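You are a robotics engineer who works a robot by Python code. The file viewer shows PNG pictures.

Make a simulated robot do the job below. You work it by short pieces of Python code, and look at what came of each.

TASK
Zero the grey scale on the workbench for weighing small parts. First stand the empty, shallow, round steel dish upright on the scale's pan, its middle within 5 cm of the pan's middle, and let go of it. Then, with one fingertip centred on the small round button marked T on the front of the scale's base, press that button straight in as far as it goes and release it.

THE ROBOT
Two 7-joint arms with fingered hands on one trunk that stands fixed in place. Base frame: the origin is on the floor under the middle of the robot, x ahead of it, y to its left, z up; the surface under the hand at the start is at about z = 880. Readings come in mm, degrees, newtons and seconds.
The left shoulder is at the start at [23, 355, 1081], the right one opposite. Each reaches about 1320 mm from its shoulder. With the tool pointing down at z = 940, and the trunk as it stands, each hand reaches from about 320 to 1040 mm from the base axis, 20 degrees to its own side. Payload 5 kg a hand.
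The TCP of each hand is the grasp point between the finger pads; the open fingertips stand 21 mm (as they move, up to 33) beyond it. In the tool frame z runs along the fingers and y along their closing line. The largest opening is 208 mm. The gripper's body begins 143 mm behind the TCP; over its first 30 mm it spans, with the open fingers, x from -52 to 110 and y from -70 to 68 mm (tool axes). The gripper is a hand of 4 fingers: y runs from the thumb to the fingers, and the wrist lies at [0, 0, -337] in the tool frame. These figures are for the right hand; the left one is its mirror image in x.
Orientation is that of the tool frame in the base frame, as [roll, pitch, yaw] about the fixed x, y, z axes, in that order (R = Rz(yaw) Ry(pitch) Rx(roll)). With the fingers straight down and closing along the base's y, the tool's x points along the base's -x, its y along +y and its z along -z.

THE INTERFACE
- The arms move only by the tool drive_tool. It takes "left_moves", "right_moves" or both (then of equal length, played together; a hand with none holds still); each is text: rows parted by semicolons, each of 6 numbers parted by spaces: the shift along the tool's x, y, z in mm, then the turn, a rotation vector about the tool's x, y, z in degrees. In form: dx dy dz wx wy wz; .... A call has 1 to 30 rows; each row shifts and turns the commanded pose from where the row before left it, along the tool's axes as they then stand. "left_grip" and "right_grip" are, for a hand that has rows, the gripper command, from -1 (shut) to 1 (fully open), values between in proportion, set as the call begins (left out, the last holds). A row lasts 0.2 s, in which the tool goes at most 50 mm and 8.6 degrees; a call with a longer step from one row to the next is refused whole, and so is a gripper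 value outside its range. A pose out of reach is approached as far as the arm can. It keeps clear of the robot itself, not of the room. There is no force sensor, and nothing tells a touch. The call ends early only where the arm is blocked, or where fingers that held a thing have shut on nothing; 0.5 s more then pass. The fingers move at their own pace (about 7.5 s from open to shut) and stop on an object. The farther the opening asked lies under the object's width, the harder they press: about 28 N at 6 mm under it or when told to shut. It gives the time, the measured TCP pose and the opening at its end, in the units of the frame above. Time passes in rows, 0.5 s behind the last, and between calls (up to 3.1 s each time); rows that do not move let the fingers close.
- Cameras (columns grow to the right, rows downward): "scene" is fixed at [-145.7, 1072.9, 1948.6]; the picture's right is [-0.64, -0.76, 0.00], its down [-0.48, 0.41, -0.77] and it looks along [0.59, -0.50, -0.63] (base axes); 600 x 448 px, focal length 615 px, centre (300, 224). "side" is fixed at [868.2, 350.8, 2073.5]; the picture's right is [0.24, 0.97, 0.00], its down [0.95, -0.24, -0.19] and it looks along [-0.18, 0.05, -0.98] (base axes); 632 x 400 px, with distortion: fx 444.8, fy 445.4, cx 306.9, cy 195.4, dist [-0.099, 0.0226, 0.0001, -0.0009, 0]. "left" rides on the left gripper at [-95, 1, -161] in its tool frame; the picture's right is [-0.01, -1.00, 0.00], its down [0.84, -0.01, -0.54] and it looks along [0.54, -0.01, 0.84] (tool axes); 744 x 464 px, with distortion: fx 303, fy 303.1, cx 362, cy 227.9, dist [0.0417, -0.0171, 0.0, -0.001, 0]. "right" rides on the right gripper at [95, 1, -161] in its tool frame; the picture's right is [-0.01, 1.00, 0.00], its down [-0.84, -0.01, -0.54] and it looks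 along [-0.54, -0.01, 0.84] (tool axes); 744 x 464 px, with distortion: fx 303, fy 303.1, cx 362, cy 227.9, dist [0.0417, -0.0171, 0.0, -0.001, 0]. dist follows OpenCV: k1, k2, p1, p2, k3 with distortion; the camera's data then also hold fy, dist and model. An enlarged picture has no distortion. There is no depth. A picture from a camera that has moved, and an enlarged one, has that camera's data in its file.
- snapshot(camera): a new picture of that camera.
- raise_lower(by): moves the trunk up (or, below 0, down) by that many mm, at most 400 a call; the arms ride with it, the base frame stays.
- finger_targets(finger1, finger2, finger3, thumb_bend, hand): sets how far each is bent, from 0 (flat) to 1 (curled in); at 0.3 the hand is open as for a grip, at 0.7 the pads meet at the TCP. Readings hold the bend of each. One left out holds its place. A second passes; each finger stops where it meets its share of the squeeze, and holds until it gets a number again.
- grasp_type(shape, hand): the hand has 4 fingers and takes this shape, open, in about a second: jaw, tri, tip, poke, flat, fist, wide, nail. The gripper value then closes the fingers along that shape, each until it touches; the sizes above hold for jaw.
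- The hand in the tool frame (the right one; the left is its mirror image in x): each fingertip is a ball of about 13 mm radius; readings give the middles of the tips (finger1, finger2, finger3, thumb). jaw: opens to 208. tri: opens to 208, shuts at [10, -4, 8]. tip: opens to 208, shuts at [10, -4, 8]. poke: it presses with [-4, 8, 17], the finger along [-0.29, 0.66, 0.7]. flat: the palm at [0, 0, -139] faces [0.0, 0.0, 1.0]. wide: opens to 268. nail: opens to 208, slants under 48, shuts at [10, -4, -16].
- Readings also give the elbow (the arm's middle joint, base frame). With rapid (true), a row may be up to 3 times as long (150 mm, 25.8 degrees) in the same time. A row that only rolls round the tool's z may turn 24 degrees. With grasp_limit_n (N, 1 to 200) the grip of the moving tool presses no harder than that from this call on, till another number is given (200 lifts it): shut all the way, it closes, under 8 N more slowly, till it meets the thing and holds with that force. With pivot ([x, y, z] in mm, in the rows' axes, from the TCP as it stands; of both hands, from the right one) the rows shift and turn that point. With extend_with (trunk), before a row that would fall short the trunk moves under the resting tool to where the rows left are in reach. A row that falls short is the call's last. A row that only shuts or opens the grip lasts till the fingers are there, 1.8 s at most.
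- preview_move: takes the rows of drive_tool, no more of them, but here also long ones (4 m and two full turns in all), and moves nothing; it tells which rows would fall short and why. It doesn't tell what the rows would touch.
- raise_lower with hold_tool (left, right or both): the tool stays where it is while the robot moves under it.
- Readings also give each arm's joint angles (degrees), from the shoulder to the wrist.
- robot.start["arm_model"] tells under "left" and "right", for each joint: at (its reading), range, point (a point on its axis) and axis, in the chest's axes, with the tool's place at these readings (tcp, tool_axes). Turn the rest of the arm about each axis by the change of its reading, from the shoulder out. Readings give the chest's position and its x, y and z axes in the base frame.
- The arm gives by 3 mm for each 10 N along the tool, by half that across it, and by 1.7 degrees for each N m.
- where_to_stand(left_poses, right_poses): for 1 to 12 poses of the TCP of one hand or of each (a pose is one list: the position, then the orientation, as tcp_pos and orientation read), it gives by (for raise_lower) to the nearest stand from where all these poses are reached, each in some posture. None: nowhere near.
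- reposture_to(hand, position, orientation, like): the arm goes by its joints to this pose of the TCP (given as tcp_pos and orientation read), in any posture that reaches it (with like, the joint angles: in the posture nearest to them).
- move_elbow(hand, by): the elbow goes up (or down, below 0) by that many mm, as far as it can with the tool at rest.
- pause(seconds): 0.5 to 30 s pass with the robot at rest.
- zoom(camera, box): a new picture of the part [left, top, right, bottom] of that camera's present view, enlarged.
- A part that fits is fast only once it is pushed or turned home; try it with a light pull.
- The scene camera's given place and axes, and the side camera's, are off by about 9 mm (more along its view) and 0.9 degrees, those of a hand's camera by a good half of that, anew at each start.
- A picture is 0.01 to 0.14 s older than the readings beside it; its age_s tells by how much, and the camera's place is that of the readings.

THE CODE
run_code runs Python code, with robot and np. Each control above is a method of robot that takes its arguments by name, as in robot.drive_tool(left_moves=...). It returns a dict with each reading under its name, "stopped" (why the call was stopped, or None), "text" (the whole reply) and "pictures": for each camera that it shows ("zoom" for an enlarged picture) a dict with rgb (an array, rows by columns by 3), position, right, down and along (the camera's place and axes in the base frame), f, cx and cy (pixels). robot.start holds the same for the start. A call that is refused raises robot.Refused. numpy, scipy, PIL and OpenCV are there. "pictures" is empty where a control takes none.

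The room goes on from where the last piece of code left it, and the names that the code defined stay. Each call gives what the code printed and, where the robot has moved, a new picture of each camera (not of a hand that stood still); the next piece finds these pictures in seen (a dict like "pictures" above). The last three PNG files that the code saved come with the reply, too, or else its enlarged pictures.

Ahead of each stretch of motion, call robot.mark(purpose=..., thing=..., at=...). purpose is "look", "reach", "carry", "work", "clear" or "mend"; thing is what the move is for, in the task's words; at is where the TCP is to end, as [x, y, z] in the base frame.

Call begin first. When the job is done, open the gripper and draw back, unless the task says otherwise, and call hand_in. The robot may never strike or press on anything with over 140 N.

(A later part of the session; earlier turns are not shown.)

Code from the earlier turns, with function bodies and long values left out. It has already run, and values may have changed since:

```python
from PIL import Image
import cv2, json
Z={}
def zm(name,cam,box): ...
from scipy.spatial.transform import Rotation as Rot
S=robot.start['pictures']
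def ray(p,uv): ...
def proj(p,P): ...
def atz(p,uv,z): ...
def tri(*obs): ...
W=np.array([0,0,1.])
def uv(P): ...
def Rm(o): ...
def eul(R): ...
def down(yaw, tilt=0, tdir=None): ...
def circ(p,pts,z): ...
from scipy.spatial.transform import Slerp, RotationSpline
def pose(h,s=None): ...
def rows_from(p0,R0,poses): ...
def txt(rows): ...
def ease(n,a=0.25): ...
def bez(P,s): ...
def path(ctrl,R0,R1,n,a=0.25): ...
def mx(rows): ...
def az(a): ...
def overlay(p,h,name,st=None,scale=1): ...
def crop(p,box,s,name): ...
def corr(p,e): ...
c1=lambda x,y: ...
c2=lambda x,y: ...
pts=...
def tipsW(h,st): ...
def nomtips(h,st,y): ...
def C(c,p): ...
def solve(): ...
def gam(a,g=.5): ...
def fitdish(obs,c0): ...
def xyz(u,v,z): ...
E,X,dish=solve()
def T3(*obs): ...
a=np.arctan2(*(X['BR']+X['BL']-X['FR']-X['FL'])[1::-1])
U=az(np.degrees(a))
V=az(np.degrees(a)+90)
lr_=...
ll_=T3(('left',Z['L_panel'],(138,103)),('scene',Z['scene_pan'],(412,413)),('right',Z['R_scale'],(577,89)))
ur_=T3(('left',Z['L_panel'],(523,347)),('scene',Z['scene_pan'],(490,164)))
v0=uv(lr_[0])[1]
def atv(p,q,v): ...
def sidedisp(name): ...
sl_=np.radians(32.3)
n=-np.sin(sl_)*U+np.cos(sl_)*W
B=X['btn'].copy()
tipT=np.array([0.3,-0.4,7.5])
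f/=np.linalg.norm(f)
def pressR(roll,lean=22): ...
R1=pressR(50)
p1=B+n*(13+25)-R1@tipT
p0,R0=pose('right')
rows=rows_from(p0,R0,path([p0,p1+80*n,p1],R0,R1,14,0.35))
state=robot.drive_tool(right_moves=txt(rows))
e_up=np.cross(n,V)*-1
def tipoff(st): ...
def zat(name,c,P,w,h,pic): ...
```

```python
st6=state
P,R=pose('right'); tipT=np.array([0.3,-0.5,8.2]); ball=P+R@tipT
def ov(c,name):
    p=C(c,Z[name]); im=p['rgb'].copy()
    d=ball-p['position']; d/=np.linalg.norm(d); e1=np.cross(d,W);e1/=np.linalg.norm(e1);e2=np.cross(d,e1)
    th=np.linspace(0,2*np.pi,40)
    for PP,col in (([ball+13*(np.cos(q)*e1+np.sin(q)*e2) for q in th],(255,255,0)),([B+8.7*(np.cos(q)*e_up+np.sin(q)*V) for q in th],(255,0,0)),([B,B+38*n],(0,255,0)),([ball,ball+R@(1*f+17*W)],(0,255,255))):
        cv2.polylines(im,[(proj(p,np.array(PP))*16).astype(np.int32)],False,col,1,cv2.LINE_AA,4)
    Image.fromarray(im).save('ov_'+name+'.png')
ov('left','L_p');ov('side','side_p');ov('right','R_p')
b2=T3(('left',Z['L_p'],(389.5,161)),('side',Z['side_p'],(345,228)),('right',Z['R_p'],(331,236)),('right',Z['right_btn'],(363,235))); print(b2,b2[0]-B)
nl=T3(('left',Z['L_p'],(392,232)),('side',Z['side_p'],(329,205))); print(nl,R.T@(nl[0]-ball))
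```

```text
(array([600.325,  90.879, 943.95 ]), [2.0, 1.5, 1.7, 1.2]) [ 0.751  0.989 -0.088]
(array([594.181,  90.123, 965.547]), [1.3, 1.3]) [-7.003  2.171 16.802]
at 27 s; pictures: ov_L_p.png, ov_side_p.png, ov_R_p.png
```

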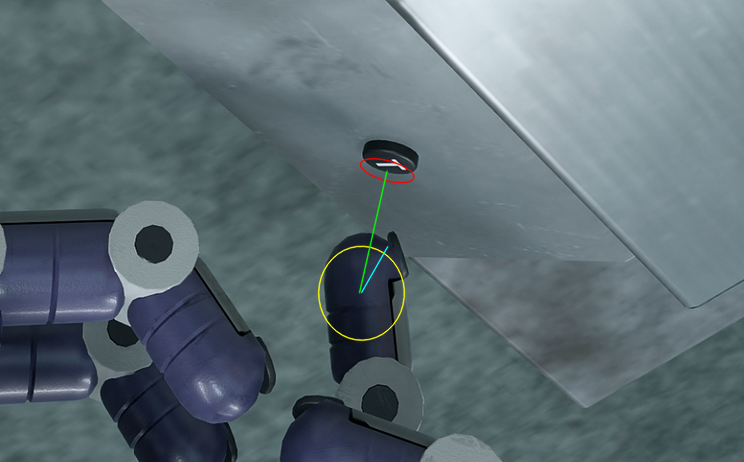

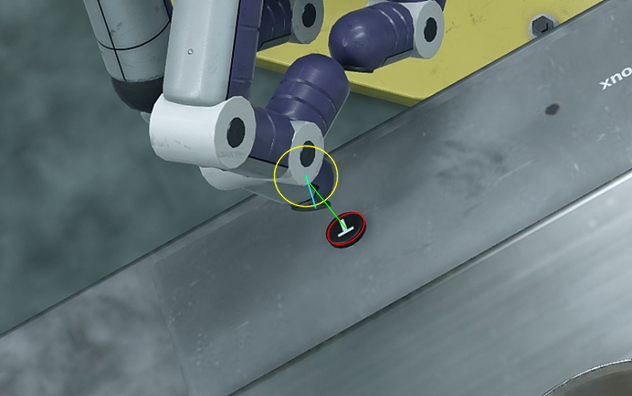

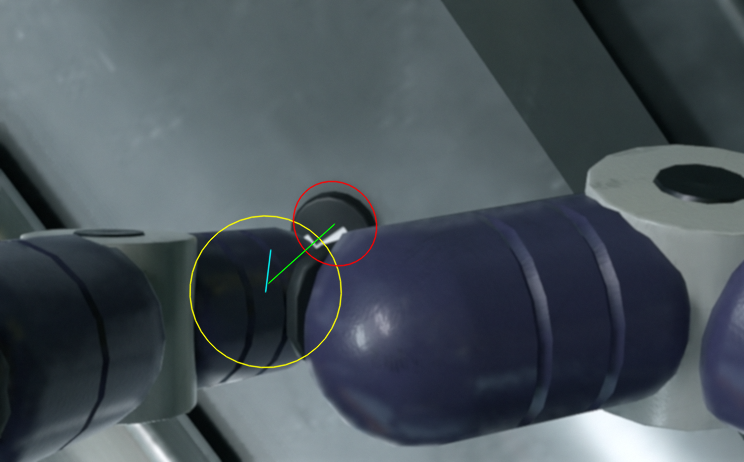

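```python
R2=pressR(50,14)
nailT=np.array([-1.5,1.5,17]); nw=R2@nailT; lat=nw-(nw@n)*n; print('nail lateral',lat@e_up,lat@V,nw@n)
bias=pose('right')[0]-p1; bias-= (bias@n)*n
aim=B-0.5*lat-0.6*bias
sl=Slerp([0,1],Rot.from_matrix([R1,R2]))
ps=[]
for h,e in ((35,.25),(30,.7),(25,1),(21,1),(17,1),(13.5,1),(10.5,1),(8,1),(6,1)):
    Rr=sl(e).as_matrix(); ps.append((B+(aim-B)*e+h*n-Rr@tipT,Rr))
rows=rows_from(p1,R1,ps); print(mx(rows)); ppress=ps[-1][0]
pv=robot.preview_move(right_moves=txt(rows))['text'];print(pv)
if pv.startswith('every row'):
    robot.mark(purpose='work',thing='button marked T',at=[float(x) for x in ppress])
    state=robot.drive_tool(right_moves=txt(rows)); print({k:state[k] for k in ('time','stopped','right_tcp_pos','right_orientation','right_fingertips')}); print(ppress,eul(R2)); print(tipoff(state))
    zat('L_p2','left',B+5*n,124,78,robot.snapshot(camera='left')['pictures']['left'])
    zat('scene_p2','scene',B+5*n,100,75,S['scene'])
    sidedisp('sd1')
```

```text
nail lateral 1.662005457426627 -1.6270026540464897 -16.973231873252946
(np.float64(4.903237146838293), np.float64(3.5999999999999943))
every row is in reach
right fingertips at the last pose, as now bent (base frame): [[533.0, 74.0, 977.0], [554.0, 126.0, 992.0], [578.0, 110.0, 1014.0], [595.0, 90.0, 948.0]]
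{'time': 28.9, 'stopped': None, 'right_tcp_pos': [584.1, 89.2, 962.7], 'right_orientation': [-141.6, 15.0, -112.2], 'right_fingertips': [[28.8, 18.0, -52.9], [-29.4, 18.1, -53.1], [-29.2, -18.1, -53.2], [-0.9, -0.8, 7.5]]}
[589.738  89.518 954.35 ] [-142.278   15.31  -112.147]
[[-1.635  1.279  3.031]
 [-0.711  2.161  3.655]]
L_p2 (462, 744, 3) {'position': array([ 620.8,  602. , 1306.8]), 'right': array([ 0.936, -0.236,  0.261]), 'down': array([-0.343, -0.781,  0.522]), 'along': array([ 0.08 , -0.578, -0.812]), 'f': 1820.5, 'cx': 347.5, 'cy': -472.8, 'age_s': 0.038}
scene_p2 (448, 600, 3) {'position': array([-145.7, 1072.9, 1948.6]), 'right': array([-0.645, -0.764,  0.   ]), 'down': array([-0.484,  0.408, -0.774]), 'along': array([ 0.592, -0.499, -0.633]), 'f': 3672.5, 'cx': -333.2, 'cy': 215.0, 'age_s': 0.114}
at 29 s; pictures: scene, right, side, L_p2.png, scene_p2.png, sd1.png
```

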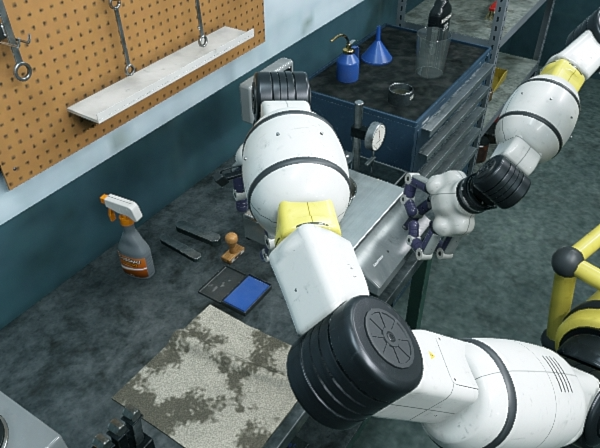

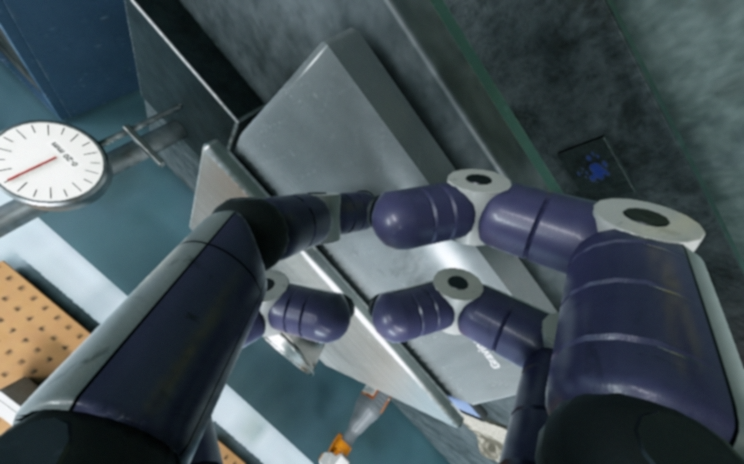

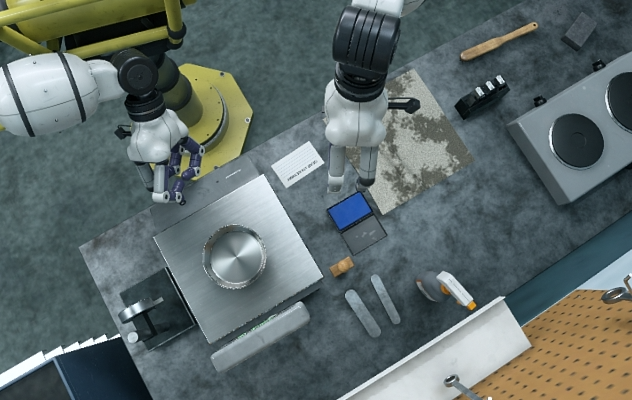

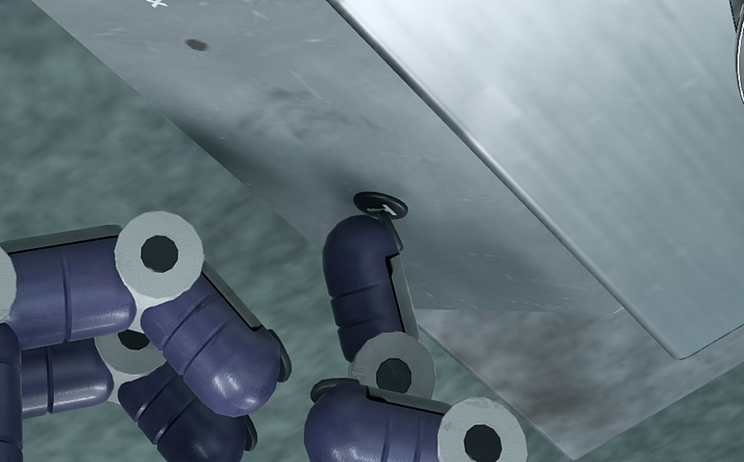

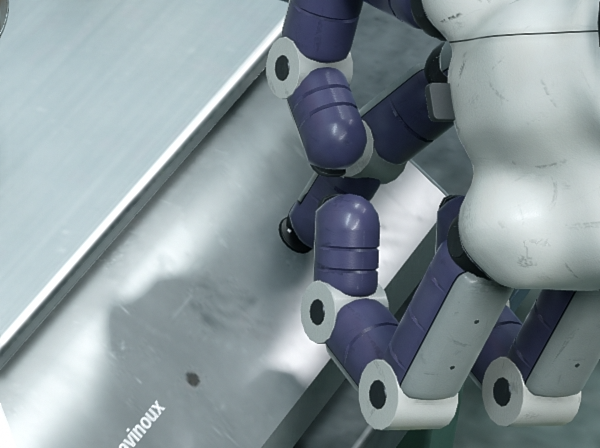

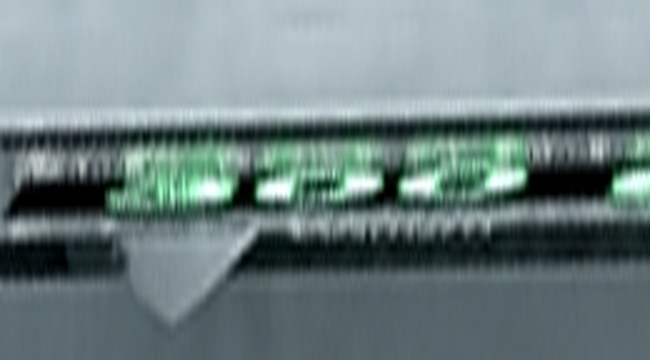

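```python
a_=gam(Z['L_p']['rgb'][115:205,340:440],.6); b_=gam(Z['L_p2']['rgb'][167:257,331:431],.6)
Image.fromarray(np.hstack([a_,b_])).resize((1200,540),Image.BICUBIC).save('cmp.png')
zat('side_p2','side',B+20*n,106,66,S['side']); sidedisp('sd1')
```

```text
side_p2 (396, 632, 3) {'position': array([ 868.2,  350.8, 2073.5]), 'right': array([0.245, 0.97 , 0.   ]), 'down': array([ 0.952, -0.24 , -0.191]), 'along': array([-0.185,  0.047, -0.982]), 'f': 2584.6, 'cx': 1073.8, 'cy': 188.5, 'age_s': 0.098}
at 29 s; pictures: cmp.png, side_p2.png, sd1.png
```

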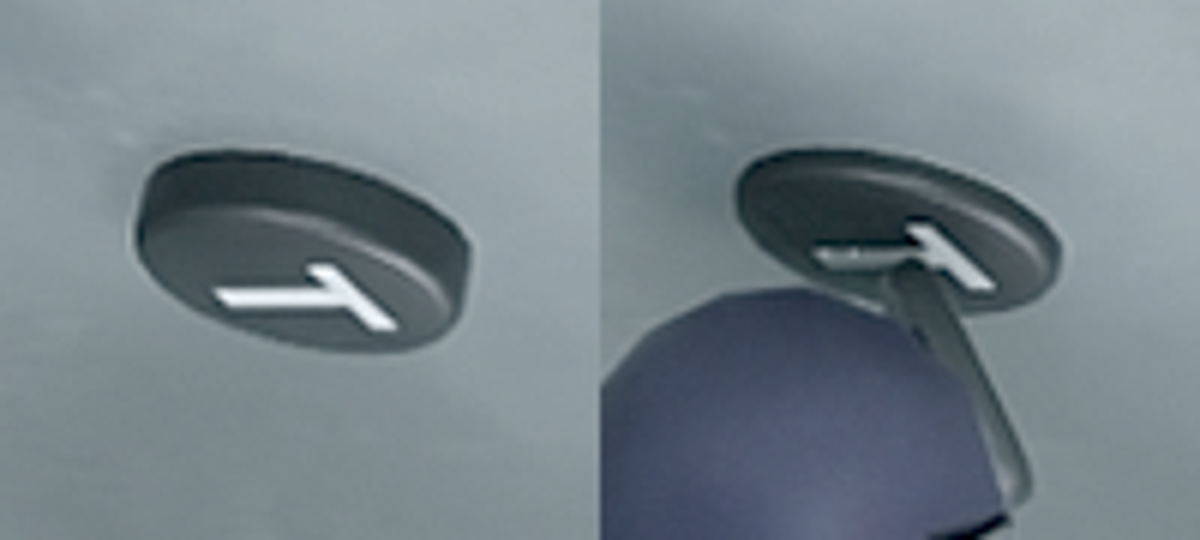

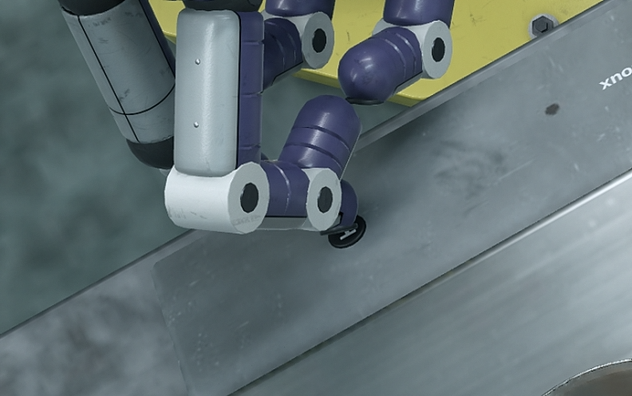

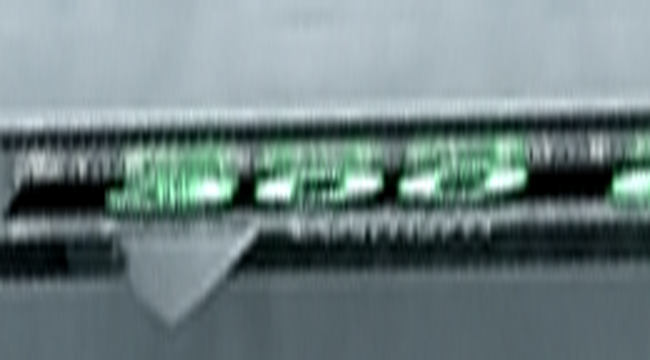

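```python
pout=ppress+110*n
rows=rows_from(ppress,R2,path([ppress,pout],R2,R2,8,0.45)); print(mx(rows))
pv=robot.preview_move(right_moves=txt(rows))['text'];print(pv)
robot.mark(purpose='clear',thing='button marked T',at=[float(x) for x in pout])
state=robot.drive_tool(right_moves=txt(rows)); print(state['text']); print(tipoff(state))
zat('L_p3','left',B+5*n,124,78,robot.snapshot(camera='left')['pictures']['left'])
zm('side_pan3','side',[130,140,350,380]); sidedisp('sd2')
```

```text
(np.float64(24.062500000000078), np.float64(5.3182016260305395e-15))
every row is in reach
right fingertips at the last pose, as now bent (base frame): [[476.0, 58.0, 1070.0], [497.0, 110.0, 1085.0], [521.0, 94.0, 1106.0], [538.0, 74.0, 1042.0]]
time: 30.9
left_tcp_pos: [639.4, 499.2, 1151.1]
left_orientation: [-165.0, 0.0, -105.0]
left_gripper_width: 103.1
left_shape: jaw
left_bend: [0.5, 0.5, 0.5, 0.51]
left_fingertips: [[-28.3, 65.0, 8.7], [29.0, 64.8, 8.5], [29.0, -64.6, 9.6], [-29.9, -64.5, 8.9]]
left_joint angles: [-17.4, 127.1, 40.7, 100.6, -56.3, 84.2, 17.5]
left_elbow: [151.0, 749.2, 1383.9]
right_tcp_pos: [531.5, 73.2, 1048.4]
right_orientation: [-142.1, 15.1, -112.0]
right_gripper_width: 0.0
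right_shape: poke
right_bend: [0.8, 0.8, 0.8, 0.3]
right_fingertips: [[28.8, 18.0, -52.9], [-29.4, 18.1, -53.1], [-29.2, -18.1, -53.2], [-0.3, -0.3, 8.9]]
right_joint angles: [132.2, 4.9, -93.2, 117.3, -89.5, 88.8, 138.8]
right_elbow: [401.0, -364.3, 1419.9]
right joints allow a turn about the tool's z of: [30.0, -310.0]
trunk travel left (down, up): [-459.0, 162.0]
chest position: [3.2, 0.4, 1082.2]
chest axes: [[0.9999, 0.0, -0.0104], [0.0, 1.0, -0.0001], [0.0104, 0.0001, 0.9999]]
[[ -2.35    0.759 104.821]
 [ -2.039   1.183 104.037]]
L_p3 (462, 744, 3) {'position': array([ 622.8,  601.1, 1305.7]), 'right': array([ 0.935, -0.237,  0.262]), 'down': array([-0.344, -0.779,  0.523]), 'along': array([ 0.08 , -0.58 , -0.811]), 'f': 1820.5, 'cx': 353.5, 'cy': -472.8, 'age_s': 0.041}
side_pan3 (396, 632, 3) {'position': array([ 868.2,  350.8, 2073.5]), 'right': array([0.245, 0.97 , 0.   ]), 'down': array([ 0.952, -0.24 , -0.191]), 'along': array([-0.185,  0.047, -0.982]), 'f': 714.2, 'cx': 427.1, 'cy': 90.2, 'age_s': 0.101}
at 31 s; pictures: scene, right, side, L_p3.png, side_pan3.png, sd2.png
```

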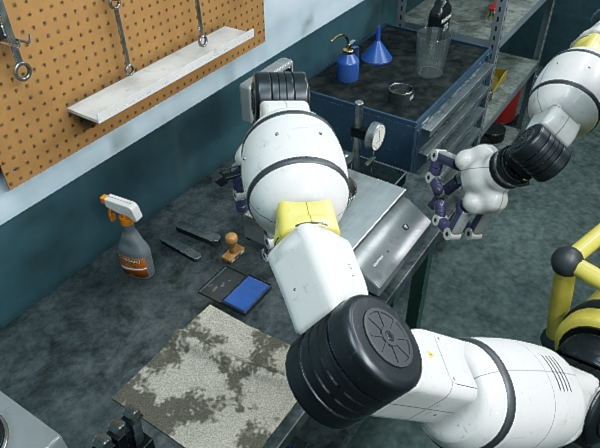

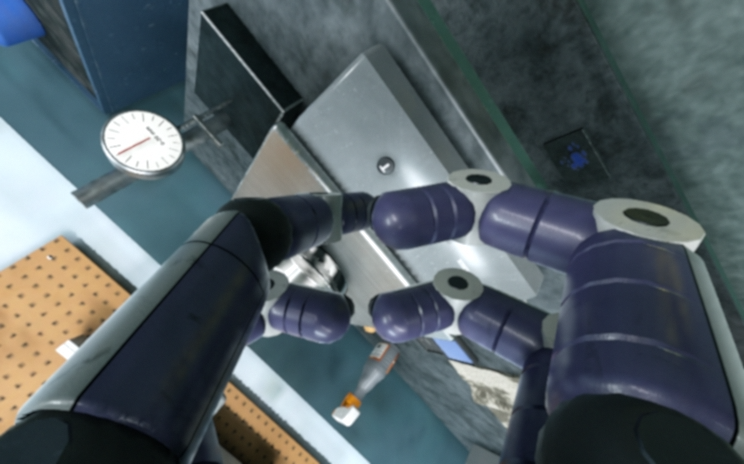

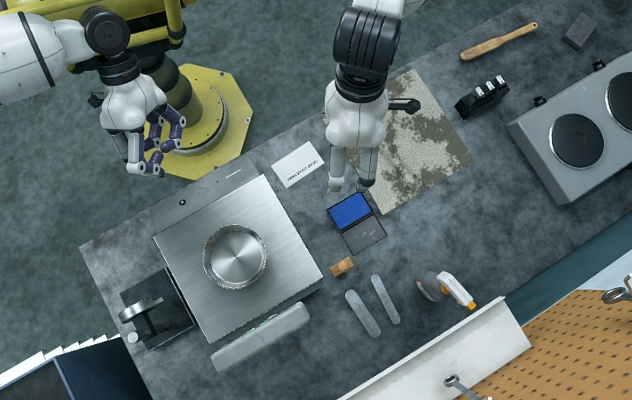

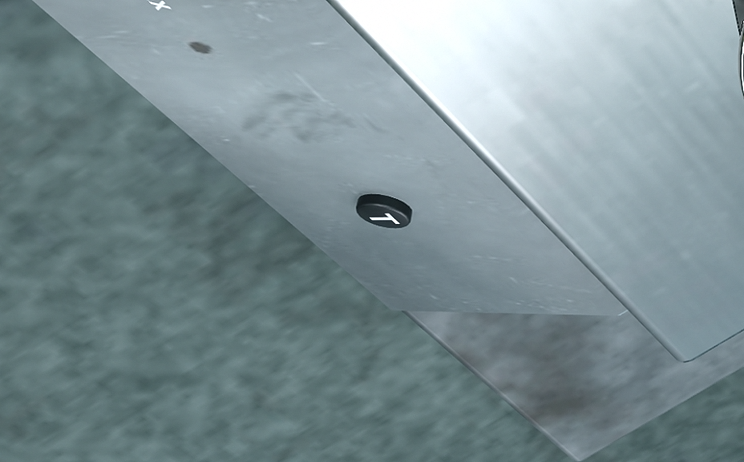

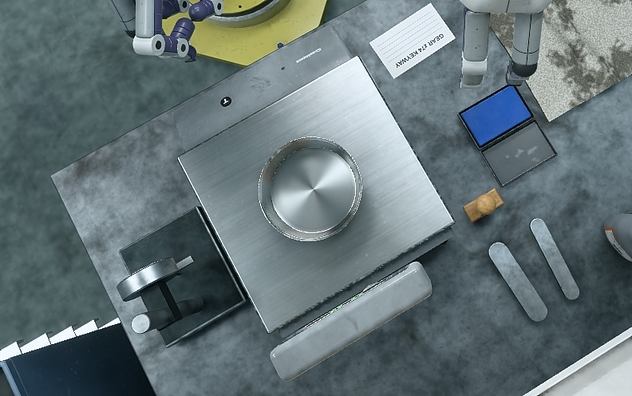

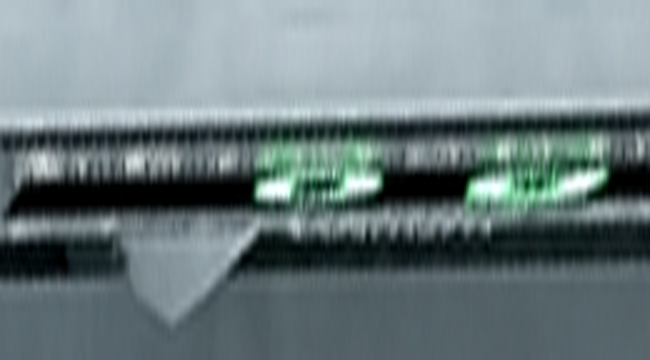

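```python
print([np.round(uv(t)) for t in nomtips('right',state,130)])
robot.mark(purpose='clear',thing='button marked T',at=[float(x) for x in pout])
state=robot.grasp_type(shape='jaw',hand='right'); print({k:state[k] for k in ('time','stopped','right_tcp_pos','right_gripper_width')})
zm('side_pan4','side',[130,140,350,380]); zm('side_panR4','side',[70,190,290,360])
def cut(p):
    M=cv2.getRotationMatrix2D((498,309),-30.5,1); im=cv2.warpAffine(p['rgb'],M,(632,396),flags=cv2.INTER_CUBIC)
    return cv2.resize(im[299:319,438:558],None,fx=6,fy=12,interpolation=cv2.INTER_CUBIC)[::-1,::-1]
Image.fromarray(np.vstack([cut(Z['side_panR']),cut(Z['side_panR4'])])).save('cmp.png')
sidedisp('sd3')
Image.fromarray(np.hstack([Z['side_scale']['rgb'],Z['side_pan4']['rgb']])).save('cmp2.png')
```

```text
[array([451., -23., 958.]), array([485.,  21., 973.]), array([ 621., -139., 1127.]), array([ 586., -183., 1112.])]
{'time': 31.8, 'stopped': None, 'right_tcp_pos': [533.0, 74.2, 1048.4], 'right_gripper_width': 194.9}
side_pan4 (396, 632, 3) {'position': array([ 868.2,  350.8, 2073.5]), 'right': array([0.245, 0.97 , 0.   ]), 'down': array([ 0.952, -0.24 , -0.191]), 'along': array([-0.185,  0.047, -0.982]), 'f': 714.2, 'cx': 427.1, 'cy': 90.2, 'age_s': 0.066}
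side_panR4 (396, 632, 3) {'position': array([ 868.2,  350.8, 2073.5]), 'right': array([0.245, 0.97 , 0.   ]), 'down': array([ 0.952, -0.24 , -0.191]), 'along': array([-0.185,  0.047, -0.982]), 'f': 996.8, 'cx': 611.0, 'cy': 12.3, 'age_s': 0.099}
at 32 s; pictures: scene, right, side, cmp.png, sd3.png, cmp2.png
```

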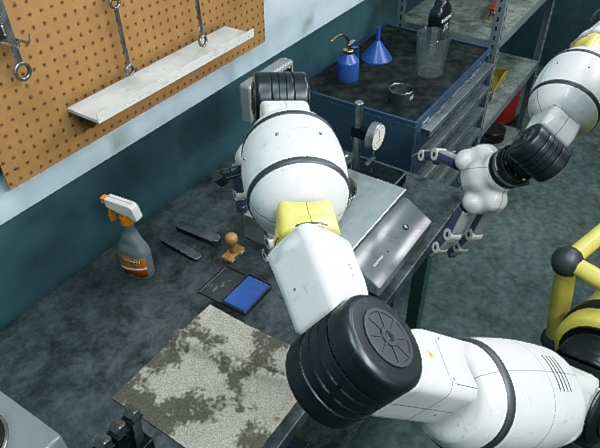

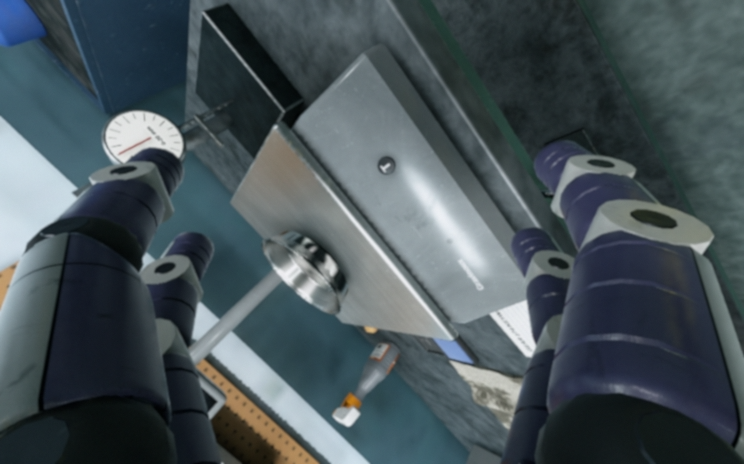

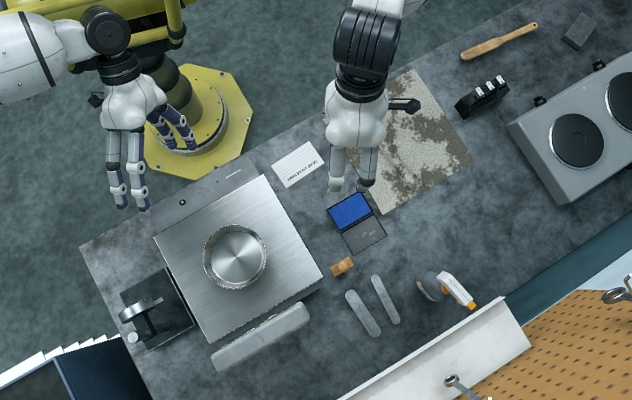

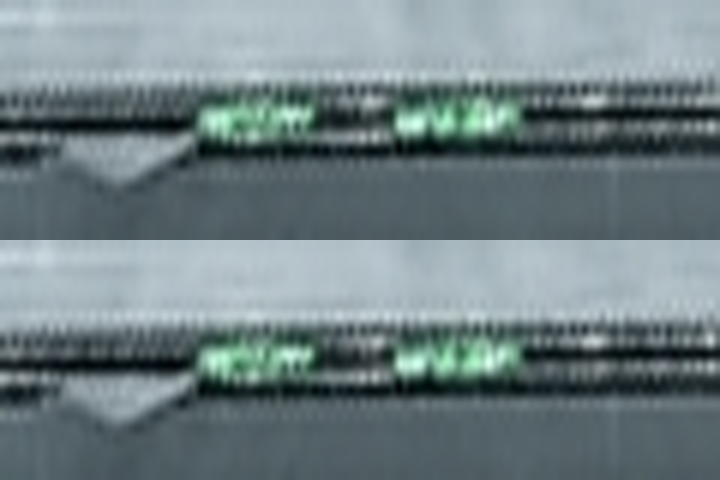

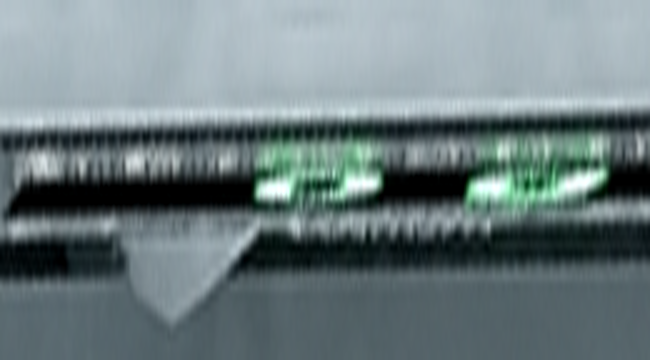

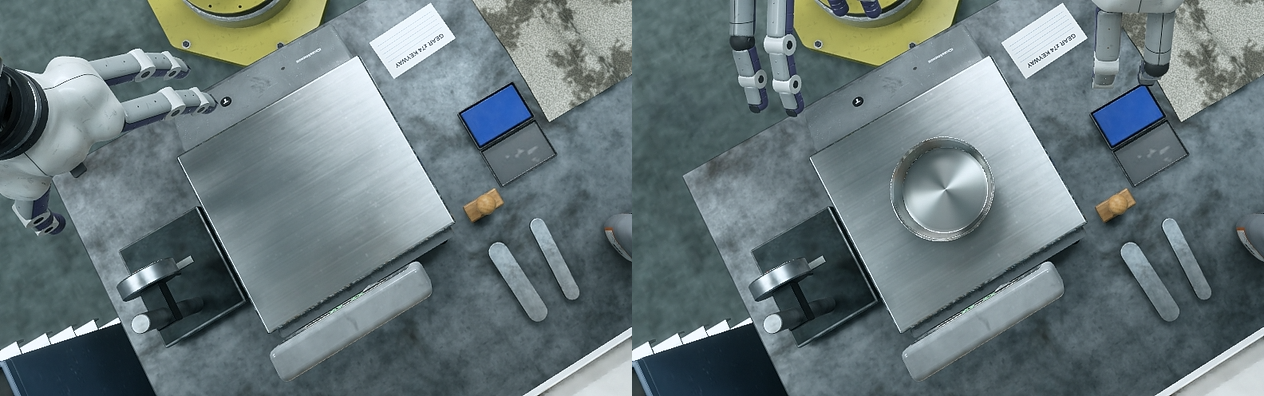

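Request:
hand_in()

```text
Handed in.
```

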